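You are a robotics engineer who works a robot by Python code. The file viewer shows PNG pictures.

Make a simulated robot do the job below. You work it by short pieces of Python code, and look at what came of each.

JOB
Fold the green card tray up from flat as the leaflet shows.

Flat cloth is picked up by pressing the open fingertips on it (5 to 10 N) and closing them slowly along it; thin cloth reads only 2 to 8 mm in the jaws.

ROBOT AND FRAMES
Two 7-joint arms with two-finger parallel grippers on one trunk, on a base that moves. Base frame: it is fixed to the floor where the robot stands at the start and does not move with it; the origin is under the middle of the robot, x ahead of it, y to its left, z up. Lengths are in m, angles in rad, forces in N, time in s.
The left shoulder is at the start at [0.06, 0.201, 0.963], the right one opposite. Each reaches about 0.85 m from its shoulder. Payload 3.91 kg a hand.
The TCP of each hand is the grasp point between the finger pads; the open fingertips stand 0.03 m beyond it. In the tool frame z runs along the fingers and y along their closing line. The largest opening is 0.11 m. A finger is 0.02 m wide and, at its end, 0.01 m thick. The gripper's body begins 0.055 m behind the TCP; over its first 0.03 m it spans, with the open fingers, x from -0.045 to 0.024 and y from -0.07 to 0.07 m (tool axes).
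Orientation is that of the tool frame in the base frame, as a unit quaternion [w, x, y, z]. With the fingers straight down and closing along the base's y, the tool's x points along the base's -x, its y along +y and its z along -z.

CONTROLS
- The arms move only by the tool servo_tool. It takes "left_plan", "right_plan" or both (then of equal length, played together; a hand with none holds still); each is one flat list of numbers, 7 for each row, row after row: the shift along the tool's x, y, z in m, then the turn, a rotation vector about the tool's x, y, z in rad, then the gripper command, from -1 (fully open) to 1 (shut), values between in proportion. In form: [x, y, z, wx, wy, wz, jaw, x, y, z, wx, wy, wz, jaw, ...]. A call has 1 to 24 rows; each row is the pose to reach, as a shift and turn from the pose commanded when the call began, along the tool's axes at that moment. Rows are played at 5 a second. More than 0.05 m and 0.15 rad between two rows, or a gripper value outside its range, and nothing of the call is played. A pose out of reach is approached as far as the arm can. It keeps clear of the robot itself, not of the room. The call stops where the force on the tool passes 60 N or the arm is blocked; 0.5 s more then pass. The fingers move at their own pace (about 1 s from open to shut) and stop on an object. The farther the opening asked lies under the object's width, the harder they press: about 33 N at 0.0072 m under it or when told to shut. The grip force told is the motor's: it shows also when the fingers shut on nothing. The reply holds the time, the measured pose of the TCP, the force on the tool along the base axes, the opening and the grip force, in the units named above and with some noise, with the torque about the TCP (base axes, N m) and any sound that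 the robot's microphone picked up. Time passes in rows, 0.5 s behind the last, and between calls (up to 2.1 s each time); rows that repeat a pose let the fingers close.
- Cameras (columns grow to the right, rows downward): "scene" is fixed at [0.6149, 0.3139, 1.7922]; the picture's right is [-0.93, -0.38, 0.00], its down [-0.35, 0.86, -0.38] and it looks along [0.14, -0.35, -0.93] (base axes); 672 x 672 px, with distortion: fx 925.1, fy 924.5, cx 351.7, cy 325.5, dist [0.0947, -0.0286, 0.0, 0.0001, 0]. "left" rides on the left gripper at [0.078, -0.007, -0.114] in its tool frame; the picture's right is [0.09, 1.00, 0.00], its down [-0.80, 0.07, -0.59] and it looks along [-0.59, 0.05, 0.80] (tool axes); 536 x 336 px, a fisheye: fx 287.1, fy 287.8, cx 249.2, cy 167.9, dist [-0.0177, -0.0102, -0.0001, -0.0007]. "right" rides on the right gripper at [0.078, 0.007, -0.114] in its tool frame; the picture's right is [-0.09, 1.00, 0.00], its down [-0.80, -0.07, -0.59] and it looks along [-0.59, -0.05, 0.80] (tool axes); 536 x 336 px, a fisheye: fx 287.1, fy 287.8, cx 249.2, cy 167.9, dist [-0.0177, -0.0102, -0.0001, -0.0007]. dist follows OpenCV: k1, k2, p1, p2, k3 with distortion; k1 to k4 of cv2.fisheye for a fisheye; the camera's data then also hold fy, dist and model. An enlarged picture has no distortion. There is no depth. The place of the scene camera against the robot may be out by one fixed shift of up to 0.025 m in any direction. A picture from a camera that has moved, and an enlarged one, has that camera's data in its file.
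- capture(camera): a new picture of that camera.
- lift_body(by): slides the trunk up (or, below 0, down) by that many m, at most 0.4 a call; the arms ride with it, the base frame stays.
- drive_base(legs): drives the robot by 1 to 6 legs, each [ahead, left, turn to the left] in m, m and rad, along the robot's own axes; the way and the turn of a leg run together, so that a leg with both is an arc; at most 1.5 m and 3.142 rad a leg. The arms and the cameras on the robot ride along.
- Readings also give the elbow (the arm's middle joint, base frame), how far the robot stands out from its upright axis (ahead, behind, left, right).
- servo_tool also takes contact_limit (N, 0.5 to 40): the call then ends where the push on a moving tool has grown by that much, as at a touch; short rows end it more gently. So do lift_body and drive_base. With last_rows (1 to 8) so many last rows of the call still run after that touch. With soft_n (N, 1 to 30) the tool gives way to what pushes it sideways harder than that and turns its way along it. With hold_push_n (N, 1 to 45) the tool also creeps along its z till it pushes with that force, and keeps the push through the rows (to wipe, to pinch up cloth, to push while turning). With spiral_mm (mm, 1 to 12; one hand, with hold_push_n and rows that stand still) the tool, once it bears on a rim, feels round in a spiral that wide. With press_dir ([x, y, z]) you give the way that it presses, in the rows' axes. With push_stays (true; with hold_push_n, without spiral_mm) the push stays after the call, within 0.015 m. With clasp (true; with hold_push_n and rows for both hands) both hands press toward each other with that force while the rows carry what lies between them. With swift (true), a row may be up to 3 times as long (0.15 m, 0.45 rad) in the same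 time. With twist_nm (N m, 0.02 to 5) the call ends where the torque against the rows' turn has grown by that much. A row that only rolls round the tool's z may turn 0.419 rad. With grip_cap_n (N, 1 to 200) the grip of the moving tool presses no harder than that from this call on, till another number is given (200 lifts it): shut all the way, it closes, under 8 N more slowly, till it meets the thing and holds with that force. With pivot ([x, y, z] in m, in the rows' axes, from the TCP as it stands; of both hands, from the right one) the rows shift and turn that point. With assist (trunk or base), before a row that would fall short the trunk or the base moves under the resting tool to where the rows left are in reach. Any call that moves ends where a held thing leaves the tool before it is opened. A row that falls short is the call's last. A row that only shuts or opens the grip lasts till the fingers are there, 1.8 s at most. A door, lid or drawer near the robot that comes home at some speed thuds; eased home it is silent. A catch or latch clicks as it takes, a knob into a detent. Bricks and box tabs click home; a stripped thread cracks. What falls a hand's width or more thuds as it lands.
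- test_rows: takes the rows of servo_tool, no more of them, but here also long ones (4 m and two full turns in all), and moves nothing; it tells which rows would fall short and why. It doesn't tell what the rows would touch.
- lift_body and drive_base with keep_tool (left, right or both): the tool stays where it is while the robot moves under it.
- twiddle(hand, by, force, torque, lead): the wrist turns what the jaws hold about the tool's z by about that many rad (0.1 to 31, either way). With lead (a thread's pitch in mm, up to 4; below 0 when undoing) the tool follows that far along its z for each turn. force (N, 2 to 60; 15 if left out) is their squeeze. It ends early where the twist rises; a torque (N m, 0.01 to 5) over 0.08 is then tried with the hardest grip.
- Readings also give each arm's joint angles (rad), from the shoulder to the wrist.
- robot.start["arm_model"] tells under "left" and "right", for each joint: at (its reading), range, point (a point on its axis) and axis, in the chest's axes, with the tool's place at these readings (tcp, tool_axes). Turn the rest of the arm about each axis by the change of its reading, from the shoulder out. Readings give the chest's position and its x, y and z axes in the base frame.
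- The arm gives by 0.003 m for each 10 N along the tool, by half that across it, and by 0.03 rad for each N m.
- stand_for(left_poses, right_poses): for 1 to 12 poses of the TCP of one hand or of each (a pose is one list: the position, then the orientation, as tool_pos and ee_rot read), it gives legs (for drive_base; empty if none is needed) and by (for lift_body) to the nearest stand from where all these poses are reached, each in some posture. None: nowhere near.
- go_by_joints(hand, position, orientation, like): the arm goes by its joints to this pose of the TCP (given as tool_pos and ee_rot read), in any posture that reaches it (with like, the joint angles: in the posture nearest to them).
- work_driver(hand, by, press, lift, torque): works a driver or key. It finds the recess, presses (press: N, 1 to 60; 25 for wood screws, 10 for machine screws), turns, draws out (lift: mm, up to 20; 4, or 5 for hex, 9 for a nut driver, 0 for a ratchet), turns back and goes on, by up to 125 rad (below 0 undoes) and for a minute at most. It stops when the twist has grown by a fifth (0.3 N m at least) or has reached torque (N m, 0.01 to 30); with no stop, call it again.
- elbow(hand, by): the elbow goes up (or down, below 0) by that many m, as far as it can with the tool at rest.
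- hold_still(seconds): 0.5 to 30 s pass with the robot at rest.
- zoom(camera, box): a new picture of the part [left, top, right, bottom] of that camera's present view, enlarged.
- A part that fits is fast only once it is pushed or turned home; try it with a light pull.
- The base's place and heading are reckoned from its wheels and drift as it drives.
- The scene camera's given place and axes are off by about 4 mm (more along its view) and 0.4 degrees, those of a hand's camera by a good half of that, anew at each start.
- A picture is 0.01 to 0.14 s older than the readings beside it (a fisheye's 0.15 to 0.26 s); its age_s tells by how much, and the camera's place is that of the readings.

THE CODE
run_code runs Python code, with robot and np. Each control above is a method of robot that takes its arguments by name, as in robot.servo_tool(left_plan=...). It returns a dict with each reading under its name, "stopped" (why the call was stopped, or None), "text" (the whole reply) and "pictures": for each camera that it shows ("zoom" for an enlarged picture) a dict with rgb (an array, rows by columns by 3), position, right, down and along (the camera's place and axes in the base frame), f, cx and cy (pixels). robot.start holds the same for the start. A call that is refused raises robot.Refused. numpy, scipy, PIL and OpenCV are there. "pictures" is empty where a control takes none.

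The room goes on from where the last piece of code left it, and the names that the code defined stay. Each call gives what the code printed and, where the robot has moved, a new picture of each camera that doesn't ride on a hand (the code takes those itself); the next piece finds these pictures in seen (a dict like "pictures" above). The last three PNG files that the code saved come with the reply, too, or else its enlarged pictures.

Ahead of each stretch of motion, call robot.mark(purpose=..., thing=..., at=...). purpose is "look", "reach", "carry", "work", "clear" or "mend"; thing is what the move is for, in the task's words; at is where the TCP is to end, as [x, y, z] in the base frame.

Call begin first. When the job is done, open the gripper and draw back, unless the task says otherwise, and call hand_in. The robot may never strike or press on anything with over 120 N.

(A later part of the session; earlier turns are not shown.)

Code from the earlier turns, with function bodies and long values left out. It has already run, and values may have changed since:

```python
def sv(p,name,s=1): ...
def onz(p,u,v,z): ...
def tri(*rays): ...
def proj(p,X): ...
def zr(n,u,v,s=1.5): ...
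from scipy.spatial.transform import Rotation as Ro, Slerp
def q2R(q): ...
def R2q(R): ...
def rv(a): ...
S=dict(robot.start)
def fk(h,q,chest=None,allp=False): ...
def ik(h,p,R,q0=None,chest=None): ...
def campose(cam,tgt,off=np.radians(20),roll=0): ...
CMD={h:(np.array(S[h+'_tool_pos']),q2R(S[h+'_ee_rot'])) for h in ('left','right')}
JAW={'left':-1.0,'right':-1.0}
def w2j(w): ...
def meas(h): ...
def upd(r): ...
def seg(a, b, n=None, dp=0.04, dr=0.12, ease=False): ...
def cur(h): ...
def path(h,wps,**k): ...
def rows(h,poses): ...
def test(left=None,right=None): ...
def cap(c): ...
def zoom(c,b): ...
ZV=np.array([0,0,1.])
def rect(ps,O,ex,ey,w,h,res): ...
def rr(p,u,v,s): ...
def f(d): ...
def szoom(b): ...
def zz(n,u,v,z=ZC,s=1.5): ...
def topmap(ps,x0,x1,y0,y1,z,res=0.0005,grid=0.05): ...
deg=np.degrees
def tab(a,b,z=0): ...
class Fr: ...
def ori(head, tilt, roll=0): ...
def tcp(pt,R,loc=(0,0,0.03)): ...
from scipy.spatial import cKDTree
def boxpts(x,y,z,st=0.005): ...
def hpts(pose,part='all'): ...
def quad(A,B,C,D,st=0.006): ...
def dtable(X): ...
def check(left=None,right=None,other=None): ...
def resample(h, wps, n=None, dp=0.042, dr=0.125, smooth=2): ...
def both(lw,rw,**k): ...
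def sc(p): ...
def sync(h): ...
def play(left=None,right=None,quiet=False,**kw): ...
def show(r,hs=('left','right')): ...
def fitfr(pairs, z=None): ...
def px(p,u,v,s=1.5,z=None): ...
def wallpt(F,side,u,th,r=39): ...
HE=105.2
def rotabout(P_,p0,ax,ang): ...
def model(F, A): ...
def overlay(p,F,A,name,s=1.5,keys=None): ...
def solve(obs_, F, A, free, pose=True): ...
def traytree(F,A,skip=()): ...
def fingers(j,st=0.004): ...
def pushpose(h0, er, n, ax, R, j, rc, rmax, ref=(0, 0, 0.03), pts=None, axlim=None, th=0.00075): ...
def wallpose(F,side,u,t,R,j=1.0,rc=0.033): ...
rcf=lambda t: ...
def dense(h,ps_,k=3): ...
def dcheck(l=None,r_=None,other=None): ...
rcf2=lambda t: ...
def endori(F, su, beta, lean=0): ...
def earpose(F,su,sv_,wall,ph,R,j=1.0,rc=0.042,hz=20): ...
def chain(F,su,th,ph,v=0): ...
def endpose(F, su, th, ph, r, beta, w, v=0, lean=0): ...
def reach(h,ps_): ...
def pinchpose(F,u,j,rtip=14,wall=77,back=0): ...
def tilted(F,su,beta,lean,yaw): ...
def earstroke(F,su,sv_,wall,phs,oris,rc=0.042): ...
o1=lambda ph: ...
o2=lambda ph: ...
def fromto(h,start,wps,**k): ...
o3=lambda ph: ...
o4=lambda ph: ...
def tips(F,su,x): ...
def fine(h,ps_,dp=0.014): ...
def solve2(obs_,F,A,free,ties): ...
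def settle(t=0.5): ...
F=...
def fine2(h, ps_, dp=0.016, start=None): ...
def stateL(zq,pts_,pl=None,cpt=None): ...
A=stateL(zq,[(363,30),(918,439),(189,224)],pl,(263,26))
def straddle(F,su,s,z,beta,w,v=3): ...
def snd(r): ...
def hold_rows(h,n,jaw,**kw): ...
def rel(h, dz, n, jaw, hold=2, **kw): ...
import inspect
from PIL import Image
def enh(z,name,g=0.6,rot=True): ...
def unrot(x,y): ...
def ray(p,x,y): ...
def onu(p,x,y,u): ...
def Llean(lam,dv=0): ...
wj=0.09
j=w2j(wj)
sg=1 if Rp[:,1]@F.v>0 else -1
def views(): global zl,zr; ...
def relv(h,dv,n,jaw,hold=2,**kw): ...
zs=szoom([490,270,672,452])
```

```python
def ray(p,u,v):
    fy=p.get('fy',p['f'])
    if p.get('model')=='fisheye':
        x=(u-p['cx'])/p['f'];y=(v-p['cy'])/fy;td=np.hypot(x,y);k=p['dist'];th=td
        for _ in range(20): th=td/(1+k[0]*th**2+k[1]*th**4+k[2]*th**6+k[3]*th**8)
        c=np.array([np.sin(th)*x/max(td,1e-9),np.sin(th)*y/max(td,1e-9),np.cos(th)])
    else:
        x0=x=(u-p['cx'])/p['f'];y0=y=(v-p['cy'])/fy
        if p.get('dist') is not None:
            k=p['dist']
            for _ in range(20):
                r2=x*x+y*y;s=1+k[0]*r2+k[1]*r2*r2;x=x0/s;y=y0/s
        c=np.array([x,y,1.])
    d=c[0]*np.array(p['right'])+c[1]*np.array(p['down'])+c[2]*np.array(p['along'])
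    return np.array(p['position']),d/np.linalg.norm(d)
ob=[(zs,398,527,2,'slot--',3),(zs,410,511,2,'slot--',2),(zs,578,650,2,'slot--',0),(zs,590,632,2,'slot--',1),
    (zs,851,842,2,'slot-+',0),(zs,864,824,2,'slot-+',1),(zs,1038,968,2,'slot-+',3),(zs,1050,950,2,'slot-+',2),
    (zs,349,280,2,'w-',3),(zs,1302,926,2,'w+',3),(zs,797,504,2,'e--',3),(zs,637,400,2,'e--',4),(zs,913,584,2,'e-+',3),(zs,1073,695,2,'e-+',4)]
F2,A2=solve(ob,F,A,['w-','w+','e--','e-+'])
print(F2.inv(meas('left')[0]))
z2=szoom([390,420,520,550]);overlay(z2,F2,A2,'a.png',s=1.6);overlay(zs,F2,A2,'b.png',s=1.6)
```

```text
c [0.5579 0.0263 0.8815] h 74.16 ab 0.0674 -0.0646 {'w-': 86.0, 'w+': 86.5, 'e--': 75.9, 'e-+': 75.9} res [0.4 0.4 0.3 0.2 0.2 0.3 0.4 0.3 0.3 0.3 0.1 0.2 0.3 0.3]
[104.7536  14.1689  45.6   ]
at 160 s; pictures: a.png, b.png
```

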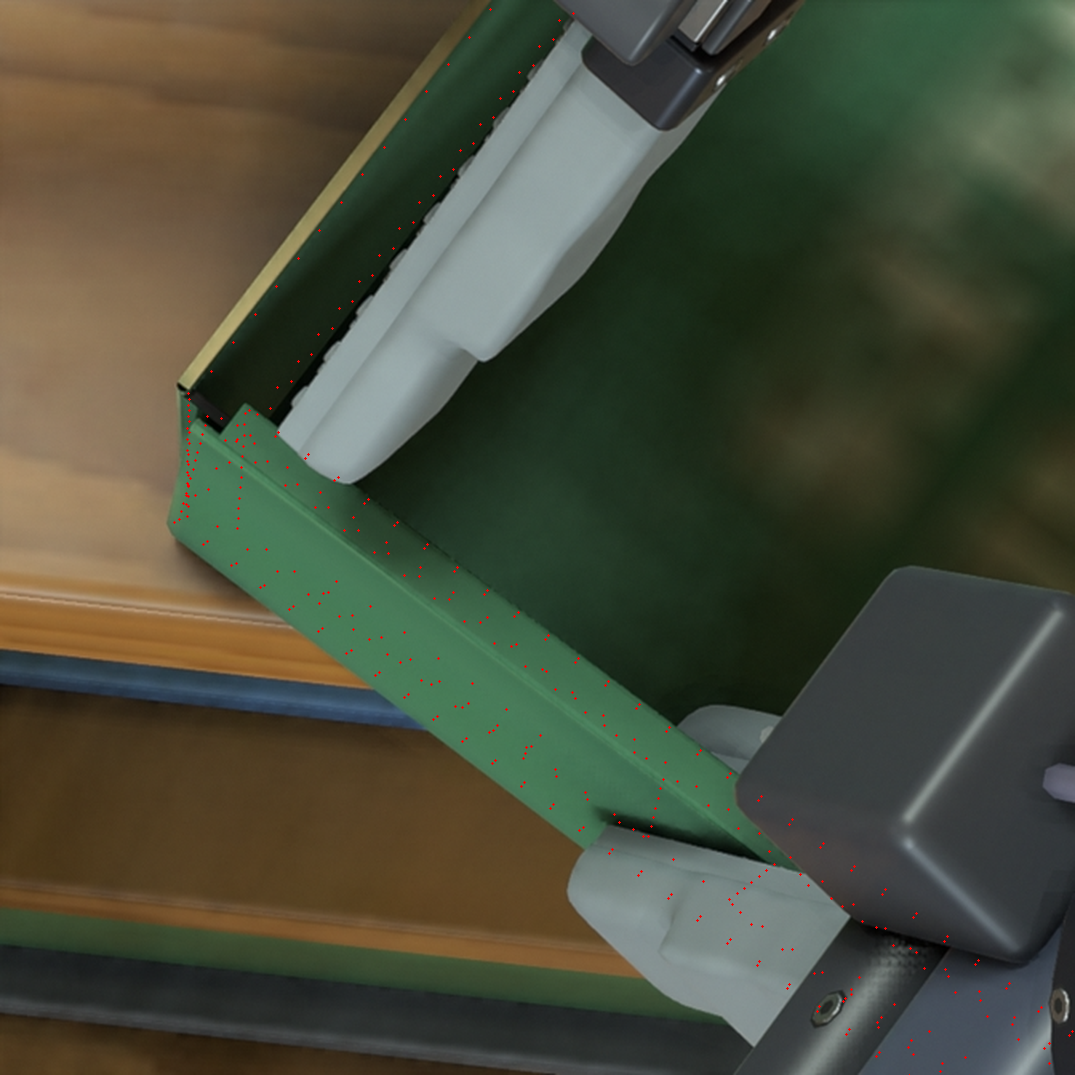

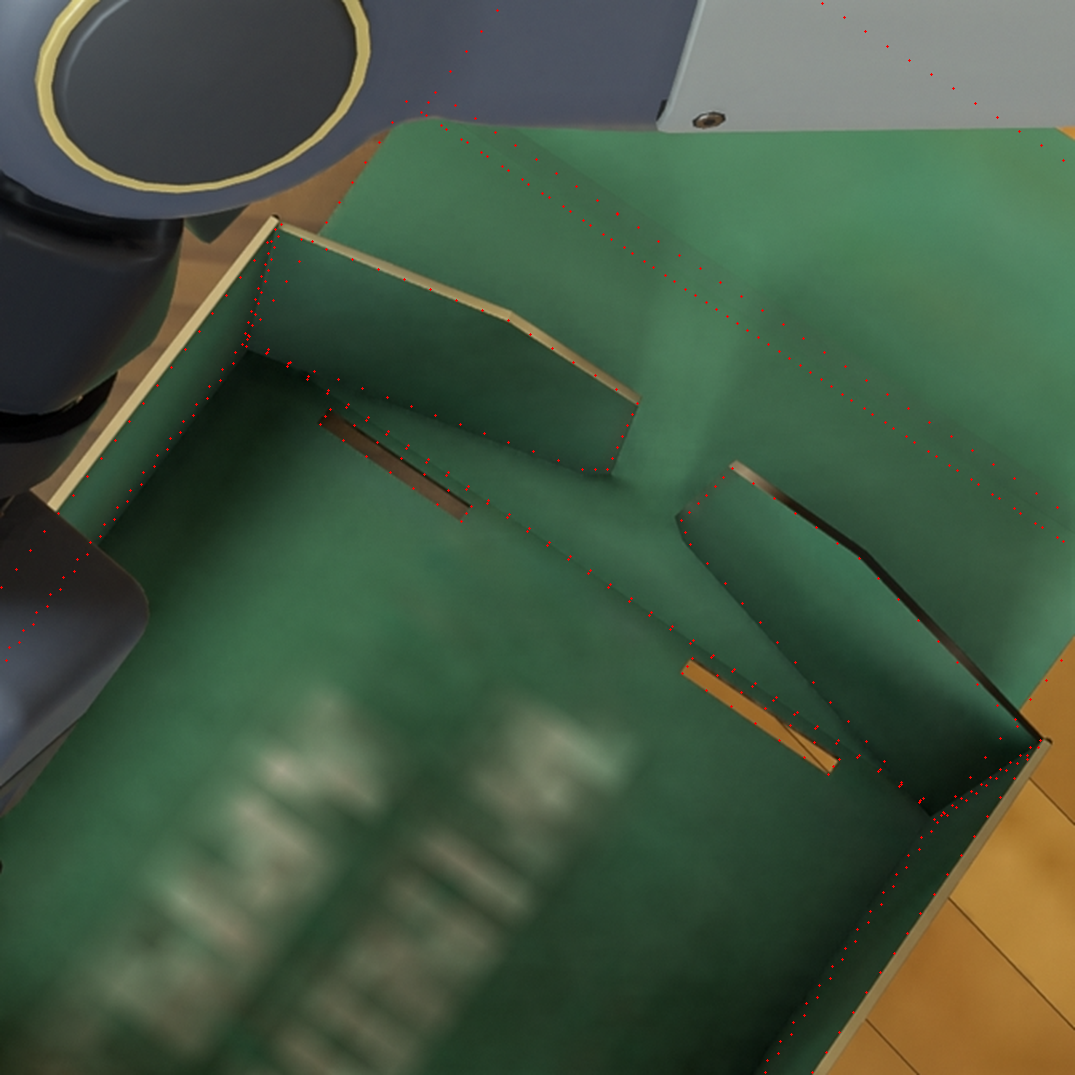

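```python
F=F2;A=A2
def strad2(F,su,s,z,beta,w,v,lean):
    R=endori(F,su,beta,lean);sg=1 if (R[:,1]@(-su*F.u))>0 else -1
    return (tcp(F(su*(HE-s),v,z),R,(0,sg*w/2,0.03)),R,w2j(w))
print(F.inv(strad2(F,-1,5.6,17,0,0.0072,30,15)[0]))
for vR,ln in ((35,0),(30,15),(35,20)):
  G=strad2(F,-1,5.6,17,0,0.0072,vR,ln);TR=cKDTree(hpts(G));print('R',vR,ln,'body-tray',round(traytree(F,A,skip=('n-','s-','f-')).query(hpts(G,'body'))[0].min(),3));reach('right',[G])
  for vp in (-45,-30,-15):
   for tilt in (25,33):
    for yaw in (0,10):
      for wj in (0.04,0.09):
          Rq=ori(deg(F.h)-180+yaw,tilt);sq=1 if Rq[:,1]@F.v>0 else -1
          pq=tcp(F(-101.5,vp,53),Rq,(0,sq*(wj/2+0.004),0.03))
          q,e,er=ik('left',pq,Rq,q0=S['left_joint angles'])
          d=TR.query(hpts((pq,Rq,w2j(wj))))[0].min()
          if e<0.001 and d>0.02 and q[3]>0.4: print('   ',(vp,tilt,yaw,wj,round(float(q[3]),2),round(float(d),3)))
```

```text
[-103.2      37.7646   45.9778]
R 35 0 body-tray 0.054
  ik right max err 0.0 elbow min 1.45 j6 1.17 1.17 chair 0.401
R 30 15 body-tray 0.044
  ik right max err 0.0 elbow min 1.65 j6 0.88 0.88 chair 0.403
    (-45, 25, 10, 0.09, 0.51, 0.029)
    (-45, 33, 10, 0.09, 0.62, 0.029)
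    (-30, 25, 0, 0.09, 0.47, 0.021)
    (-30, 33, 0, 0.09, 0.53, 0.021)
R 35 20 body-tray 0.041
  ik right max err 0.0 elbow min 1.73 j6 0.77 0.77 chair 0.405
    (-45, 25, 0, 0.04, 0.58, 0.025)
    (-45, 25, 10, 0.09, 0.51, 0.041)
    (-45, 33, 0, 0.04, 0.64, 0.025)
    (-45, 33, 10, 0.09, 0.62, 0.04)
    (-30, 25, 0, 0.09, 0.47, 0.034)
    (-30, 25, 10, 0.09, 0.66, 0.027)
    (-30, 33, 0, 0.09, 0.53, 0.035)
    (-30, 33, 10, 0.09, 0.75, 0.027)
    (-15, 25, 0, 0.09, 0.63, 0.02)
    (-15, 33, 0, 0.09, 0.68, 0.021)
at 160 s; pictures: none, as the robot has not moved
```

```python
VR=33
RhL=ori(deg(F.h)-180,8);holdL=(tcp(F(30,-18,1.2),RhL),RhL,w2j(0.04))
pre,g_=endpose(F,-1,37,1,35,45,0.042,v=VR);print(F.inv(pre[0]),g_)
back=(pre[0]-pre[1][:,2]*0.04,pre[1],pre[2])
pR0,RR0,_=cur('right');pL0,RL0,_=cur('left')
Rmid=Slerp([0,1],Ro.from_matrix([RR0,pre[1]]))(0.6).as_matrix()
rw=[(pR0+[0,0,0.02]-F.u*0.03,None,None),(F(-120,-20,150),Rmid,pre[2]),(back[0]+[0,0,0.025]-F.u*0.012,pre[1],pre[2]),(back[0]-F.u*0.004,pre[1],pre[2]),pre]
Rl1=Slerp([0,1],Ro.from_matrix([RL0,RhL]))(0.12).as_matrix()
lw=[(pL0-RL0[:,2]*0.012,None,w2j(0.036)),(pL0-RL0[:,2]*0.058,None,w2j(0.04)),(holdL[0]+[0,0,0.068],RhL,holdL[2]),(holdL[0]+[0,0,0.006],RhL,holdL[2])]
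lp,rp=both(lw,rw)
lp=[(pL0,RL0,w2j(0.036))]*2+lp;rp=rp+[rp[-1]]*2
print(len(lp));dcheck(lp[2:],None,traytree(F,A,skip=('base',)));dcheck(None,rp,traytree(F,A,skip=('base',)));dcheck(lp,rp);reach('left',lp);reach('right',rp);t_=test(left=lp,right=rp)
```

```text
[-222.8843   33.       51.5164] nan
18
48 rows {'hands': (0.0003, 32), 'L stand': (0.2094, 47), 'L body-table': (0.0895, 47), 'L fing-table': (0.0073, 47), 'L body-tray': (0.0389, 47), 'L fing-tray': (0.0049, 0)}
54 rows {'hands': (0.0436, 0), 'R stand': (0.0594, 22), 'R body-table': (0.1002, 47), 'R fing-table': (0.0662, 0), 'R body-tray': (0.0668, 21), 'R fing-tray': (0.0126, 33)}
54 rows {'hands': (0.0436, 0), 'L stand': (0.2094, 53), 'L body-table': (0.0854, 0), 'L fing-table': (0.0073, 53), 'R stand': (0.0594, 22), 'R body-table': (0.1002, 47), 'R fing-table': (0.0662, 0)}
  ik left max err 0.0 elbow min 0.93 j6 0.66 1.52 chair 0.207
  ik right max err 0.0 elbow min 0.64 j6 0.93 1.21 chair 0.293
every row is in reach
at 160 s; pictures: scene
```

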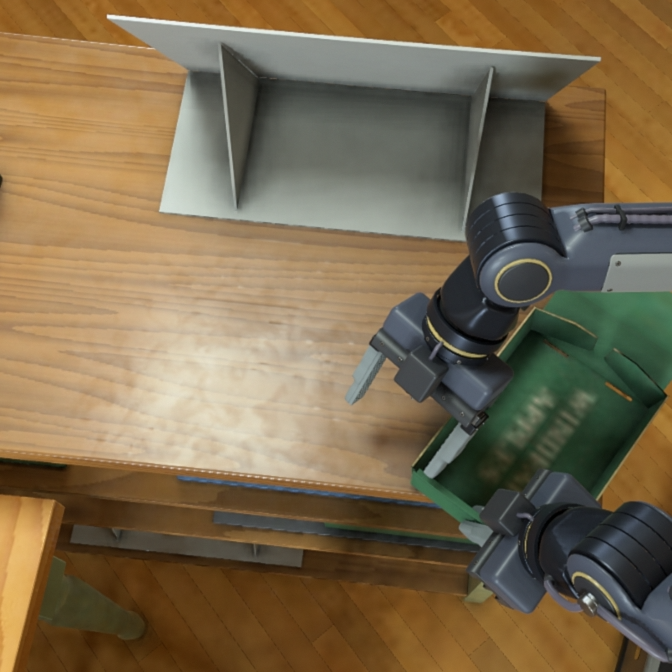

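```python
robot.mark(purpose='reach',thing='right end wall (right hand) and tray floor (left hand)',at=[float(x) for x in pre[0]])
r=play(left=lp+[lp[-1]],right=rp+[rp[-1]]);snd(r)
pL=robot.capture(camera='left')['pictures']['left'];pR=robot.capture(camera='right')['pictures']['right']
overlay(pL,F,A,'L.png',s=2);overlay(pR,F,A,'R.png',s=2)
z2=szoom([395,380,615,600]);overlay(z2,F,A,'S.png',s=1.6)
```

```text
off left [-0.002   0.0013 -0.0005] 0.005
  off right [ 0.001   0.0013 -0.003 ] 0.006
t 164.4 stopped: 
  left [0.5826, 0.0555, 0.9179] F [-0.2, 0.6, -0.2] T [-0.04, -0.04, 0.0] w 0.0398 g 0.1 q [-0.1   0.91  0.44  1.04 -0.54  1.39 -1.31]
  right [0.4664, -0.1779, 0.93] F [-0.4, 0.3, 0.4] T [-0.01, -0.03, -0.02] w 0.0421 g 0.0 q [ 0.27  0.34  0.1   1.83  0.52  0.92 -0.25]
extra: {}
at 164 s; pictures: scene, L.png, R.png, S.png
```

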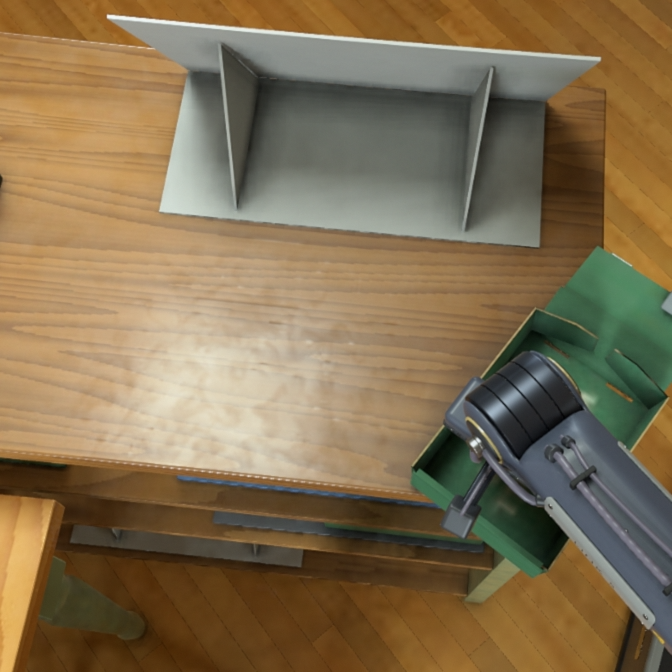

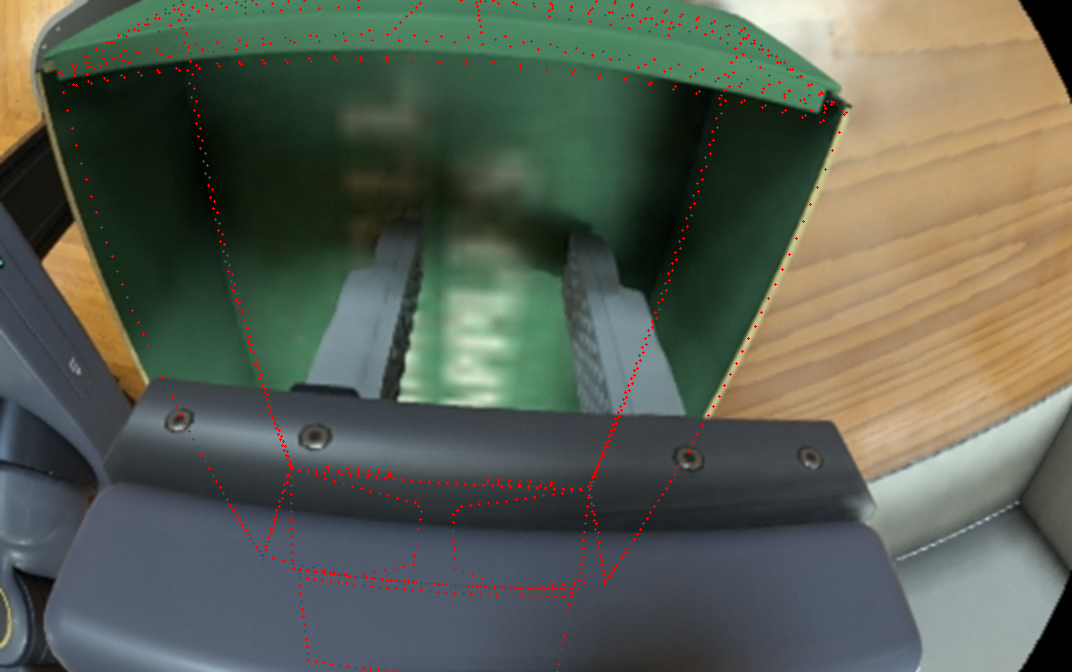

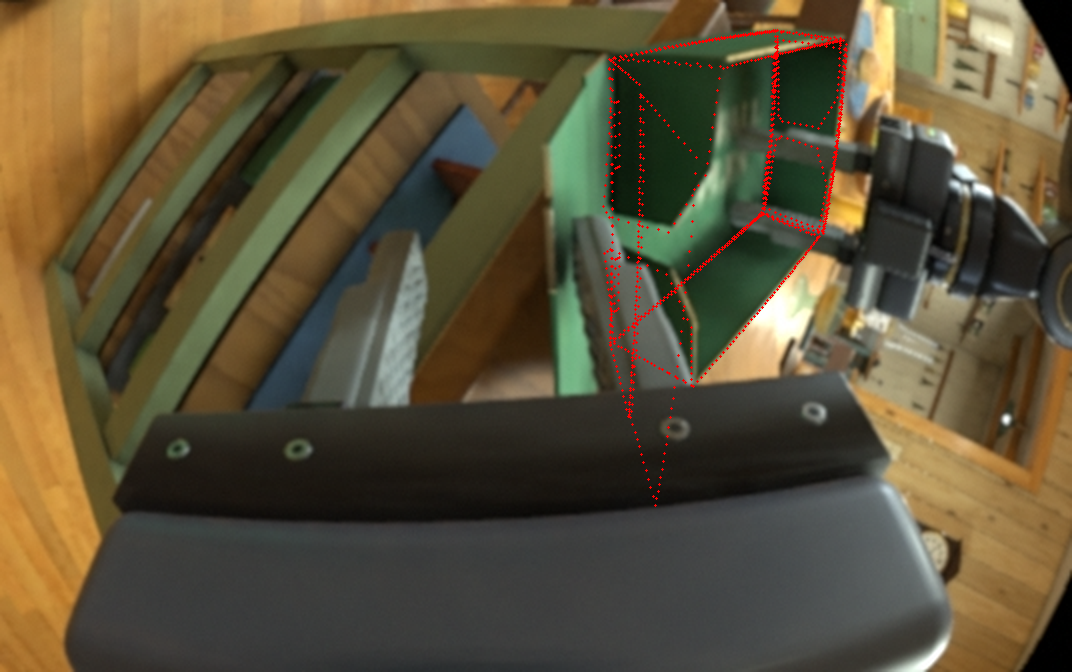

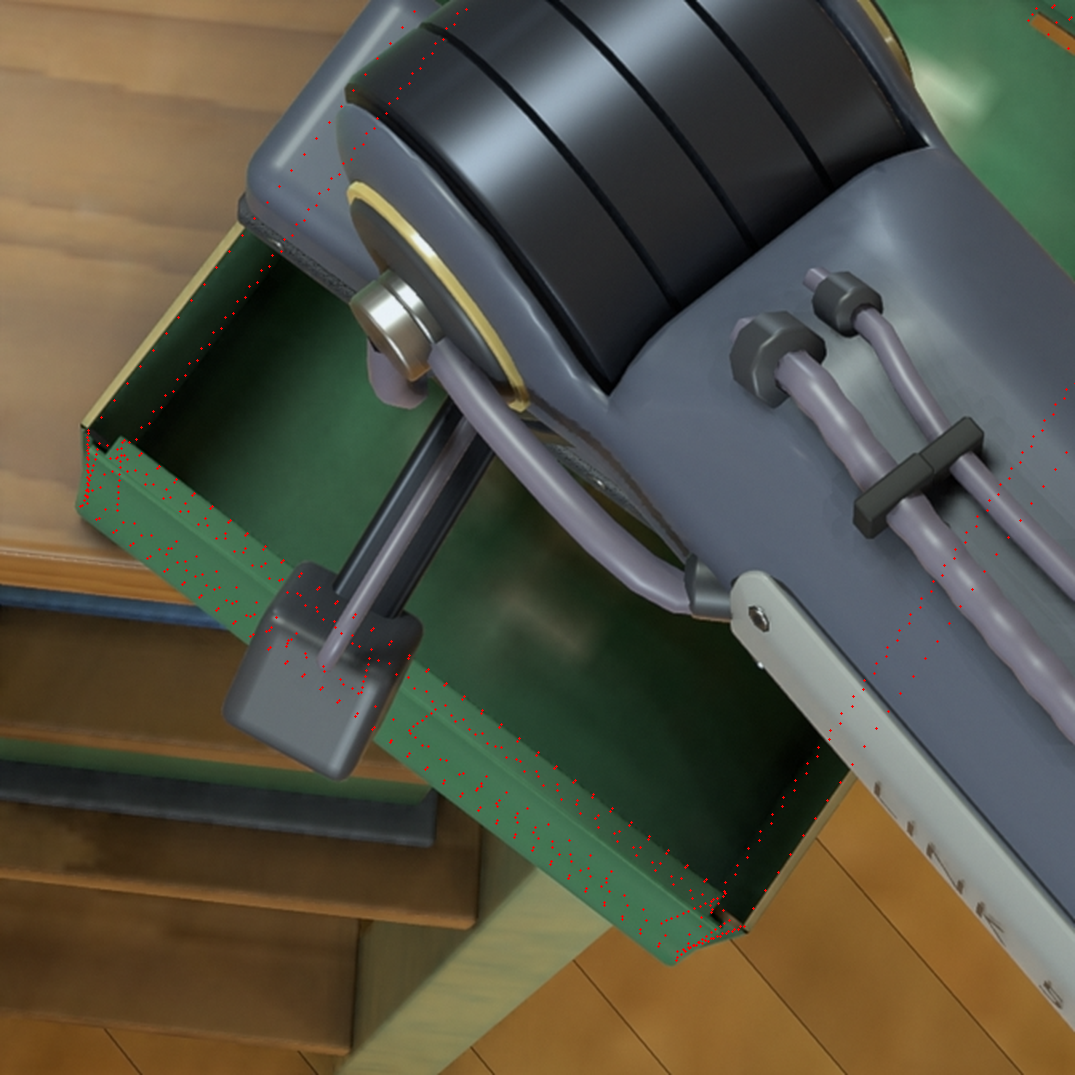

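```python
zr=zoom('right',[240,10,360,130]);Image.fromarray(zr['rgb']).resize((1072,1072),Image.LANCZOS).save('a.png')
zs=szoom([520,220,672,372]);overlay(zs,F,A,'b.png',s=1.6)
print(F.inv(np.array(zr['position'])))
```

```text
[-298.1375  109.4363  134.4   ]
at 164 s; pictures: a.png, b.png
```

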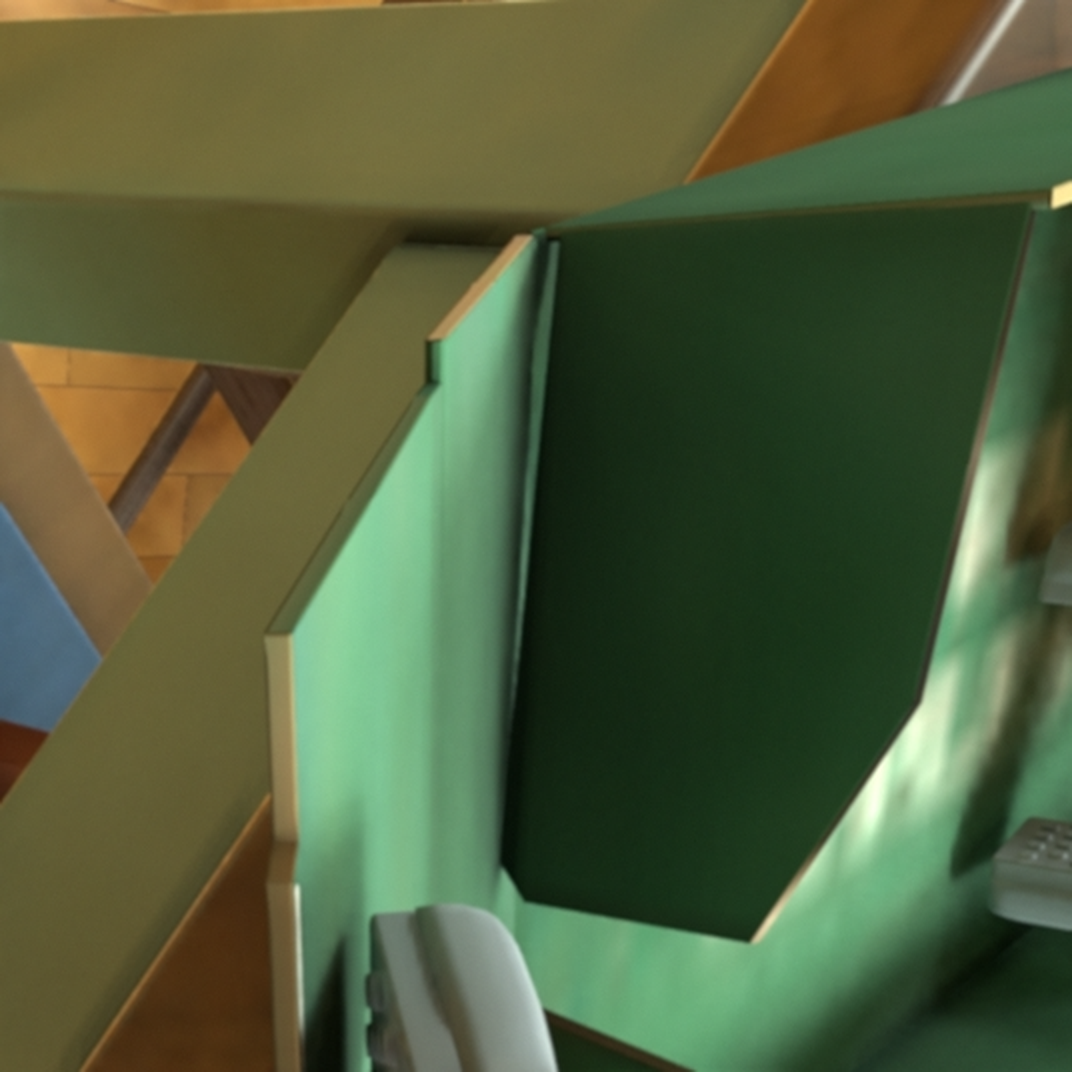

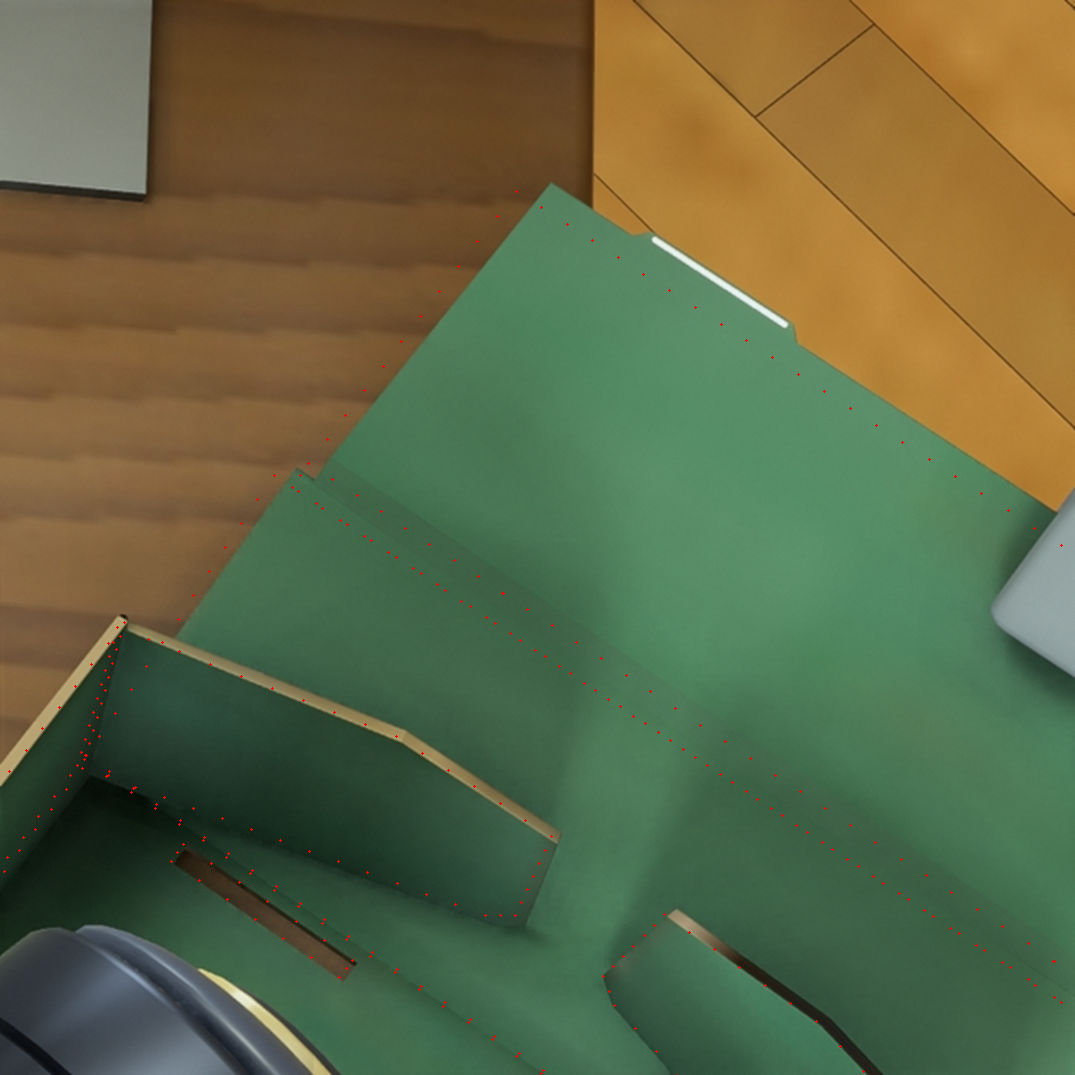

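```python
ob=[(zr,293,634,2,'f-',2),(zr,441,342,2,'n-',2),(zs,551,183,1.6,'f-',1),(zs,297,468,1.6,'n-',1)]
A2=solve2(ob,F,A,['n-','f-'],[('s-','f-')])
print(tips(F,-1,(*meas('right'),w2j(S['right_width']))))
```

```text
{'n-': 26.8, 'f-': 0.3} res [2.7 2.4 1.  0.9]
[[-80.1, 42.3], [-109.7, 12.4]]
at 164 s; pictures: none, as the robot has not moved
```

```python
A=A2
robot.mark(purpose='work',thing='tray floor, held down',at=[float(x) for x in holdL[0]])
r=play(left=[holdL]*4,hold_push_n=16,push_stays=True)
rnd=[straddle(F,-1,s,z,45,0.042,v=VR) for s,z in ((-98,55),(-114,60),(-117,45),(-114,29),(-98,24))]
dcheck(None,rnd,traytree(F,A,skip=('base',)))
keys=[(30,5,35,45,.042),(42,11,35,45,.042),(58,14,36,45,.05),(74,16,37,45,.05),(86,16,38,44,.05),(91,25,37,40,.05),(92,35,36,35,.05),(91,46,35,29,.05),(89,56,33,24,.05)]
ks=[]
for k in keys:
    x,g_=endpose(F,-1,*k,v=VR);ks.append(x);print(k,tips(F,-1,x),round(g_,1))
reach('right',rnd+ks);dcheck(None,rnd+ks)
```

```text
t 165.3 stopped: 
  left [0.5847, 0.0528, 0.9123] F [-3.5, 2.5, 18.7] T [0.15, -0.06, -0.03] w 0.04 g 0.4 q [-0.1   0.93  0.43  1.03 -0.54  1.39 -1.31]
  right [0.4656, -0.1779, 0.9298] F [0.3, 0.5, -1.0] T [-0.02, 0.03, 0.02] w 0.0421 g 0.2 q [ 0.27  0.34  0.1   1.82  0.52  0.92 -0.25]
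15 rows {'hands': (0.1835, 0), 'R stand': (0.1413, 14), 'R body-table': (0.0938, 14), 'R fing-table': (0.0641, 14), 'R body-tray': (0.0695, 14), 'R fing-tray': (0.0021, 0)}
(30, 5, 35, 45, 0.042) [[-86.5, 37.1], [-116.2, 7.4]] nan
(42, 11, 35, 45, 0.042) [[-71.5, 58.7], [-101.2, 29.0]] nan
(58, 14, 36, 45, 0.05) [[-49.1, 77.6], [-84.5, 42.2]] nan
(74, 16, 37, 45, 0.05) [[-21.9, 88.4], [-57.3, 53.1]] nan
(86, 16, 38, 44, 0.05) [[-1.3, 91.2], [-37.2, 56.5]] nan
(91, 25, 37, 40, 0.05) [[13.0, 87.9], [-25.3, 55.8]] 28.6
(92, 35, 36, 35, 0.05) [[20.1, 83.7], [-20.8, 55.0]] 24.4
(91, 46, 35, 29, 0.05) [[23.6, 79.1], [-20.1, 54.9]] 23.8
(89, 56, 33, 24, 0.05) [[23.6, 74.4], [-22.1, 54.1]] 25.0
  ik right max err 0.0 elbow min 1.58 j6 0.88 1.03 chair 0.437
42 rows {'hands': (0.0692, 40), 'R stand': (0.1377, 32), 'R body-table': (0.0938, 14), 'R fing-table': (0.0564, 35)}
at 165 s; pictures: scene
```

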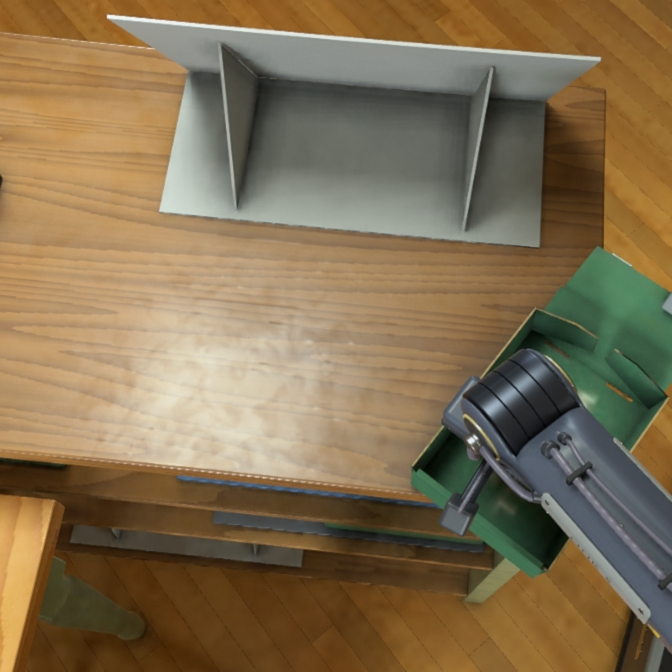

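```python
robot.mark(purpose='mend',thing='finger behind the right flap',at=[float(x) for x in rnd[-1][0]])
r=play(right=rnd,quiet=True)
robot.mark(purpose='work',thing='right end wall up, inner flap over',at=[float(x) for x in ks[6][0]])
r=play(right=fine2('right',ks[:7],dp=0.018)+[ks[6]]);snd(r)
pR=robot.capture(camera='right')['pictures']['right']
A3=dict(A);A3.update({'n-':92,'s-':17.5,'f-':17.5,'e--':90,'e-+':90})
overlay(pR,F,A3,'R.png',s=2,keys=['n-','f-','s-','e--','e-+'])
zs=szoom([490,250,672,432]);overlay(zs,F,A3,'b.png',s=1.6,keys=['n-','f-','s-','e--','e-+','slot--','slot-+'])
```

```text
off right [-0.0005 -0.0029  0.0025] 0.008
t 169.5 stopped: 
  left [0.5848, 0.0527, 0.9123] F [-2.0, 2.4, 16.3] T [0.11, -0.07, 0.0] w 0.04 g 0.4 q [-0.1   0.93  0.43  1.03 -0.54  1.39 -1.31]
  right [0.4922, -0.0858, 0.978] F [-0.1, -1.2, 1.3] T [0.09, -0.04, 0.0] w 0.0499 g 0.0 q [-0.1   0.38  0.08  1.66  0.23  0.91  0.29]
extra: {'left_still pressing with': 16}
at 170 s; pictures: scene, R.png, b.png
```

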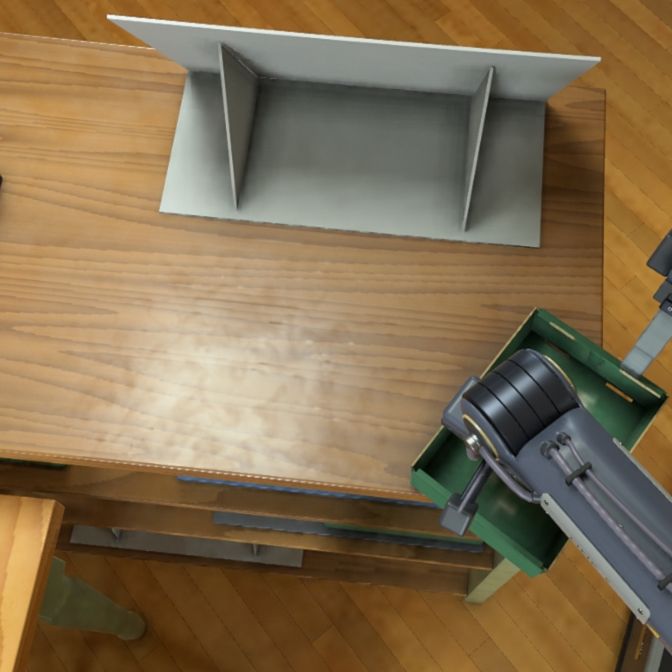

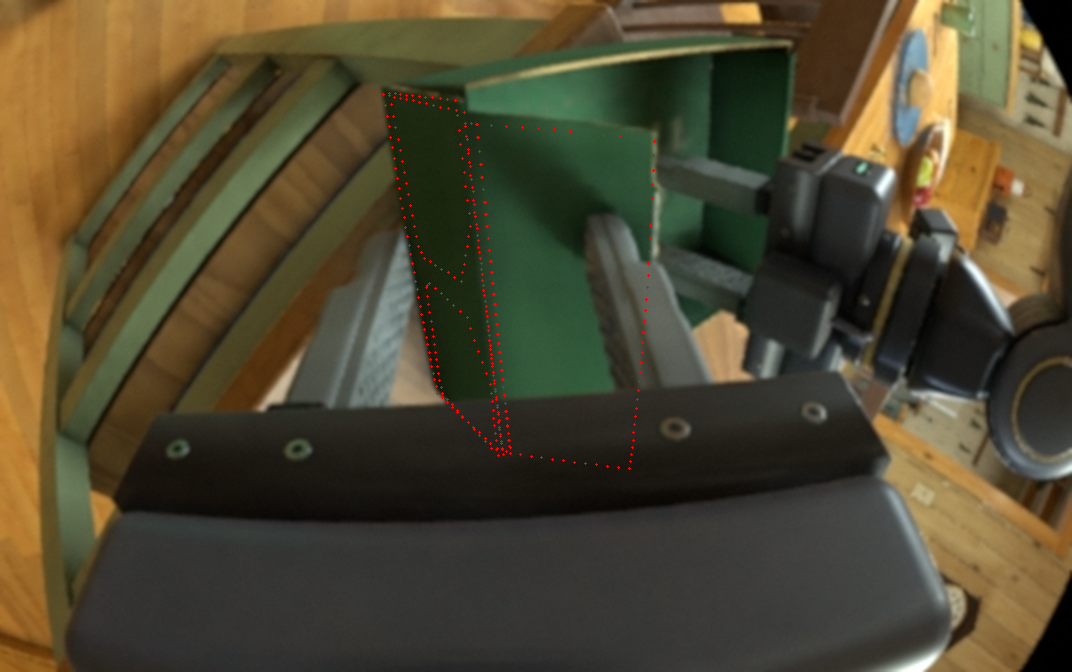

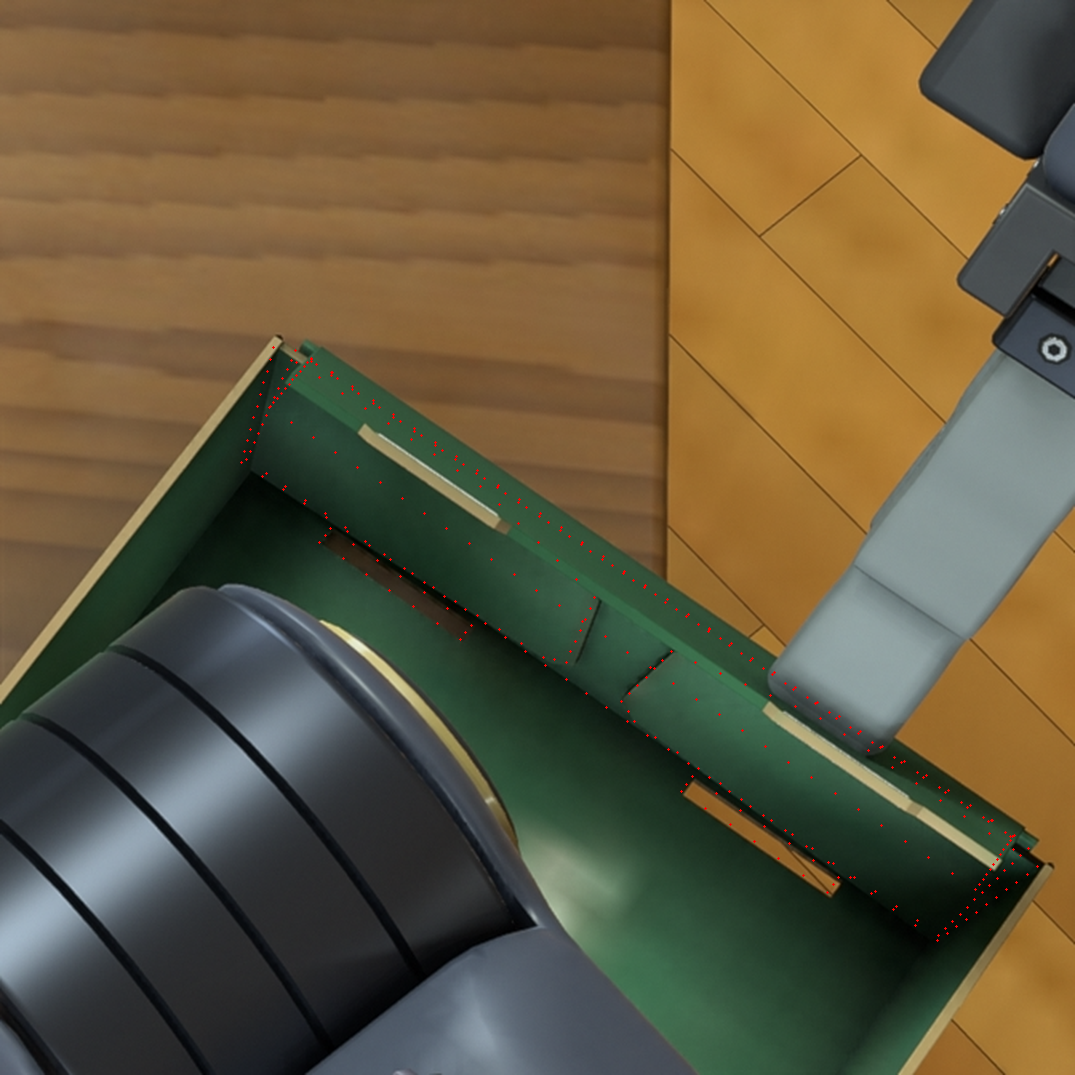

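```python
k2=ks[7:]+[straddle(F,-1,*k,v=VR) for k in ((27.5,70,24,.046),(31.5,64.8,25,.042),(34.3,56,24,.042),(35.2,47,21,.042))]
dcheck(None,k2)
robot.mark(purpose='work',thing='right inner flap over the ears',at=[float(x) for x in k2[-1][0]])
r=play(right=k2+[k2[-1]]);snd(r);print(tips(F,-1,(*meas('right'),w2j(S['right_width']))))
pR=robot.capture(camera='right')['pictures']['right']
A3.update({'n-':88,'s-':52,'f-':52})
overlay(pR,F,A3,'R.png',s=2,keys=['n-','f-','s-'])
zr=zoom('right',[205,10,295,100]);enh(zr,'a.png',g=0.7)
zs=szoom([490,250,672,432]);overlay(zs,F,A3,'b.png',s=1.6,keys=['n-','f-','s-','slot--','slot-+'])
```

```text
18 rows {'hands': (0.0562, 17), 'R stand': (0.1377, 1), 'R body-table': (0.1021, 17), 'R fing-table': (0.0334, 17)}
  off right [-0.001   0.0016 -0.0016] 0.008
t 171.1 stopped: 
  left [0.5849, 0.0527, 0.9123] F [-2.0, 1.2, 15.3] T [0.07, -0.07, -0.01] w 0.04 g 0.1 q [-0.1   0.93  0.43  1.03 -0.54  1.39 -1.31]
  right [0.4978, -0.0597, 0.9474] F [-0.7, 0.1, 1.7] T [0.07, -0.02, 0.02] w 0.042 g 0.6 q [-0.3   0.51 -0.01  1.58 -0.02  0.96  0.56]
extra: {'left_still pressing with': 16}
[[36.6, 45.6], [-2.5, 30.3]]
at 171 s; pictures: scene, R.png, a.png, b.png
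```

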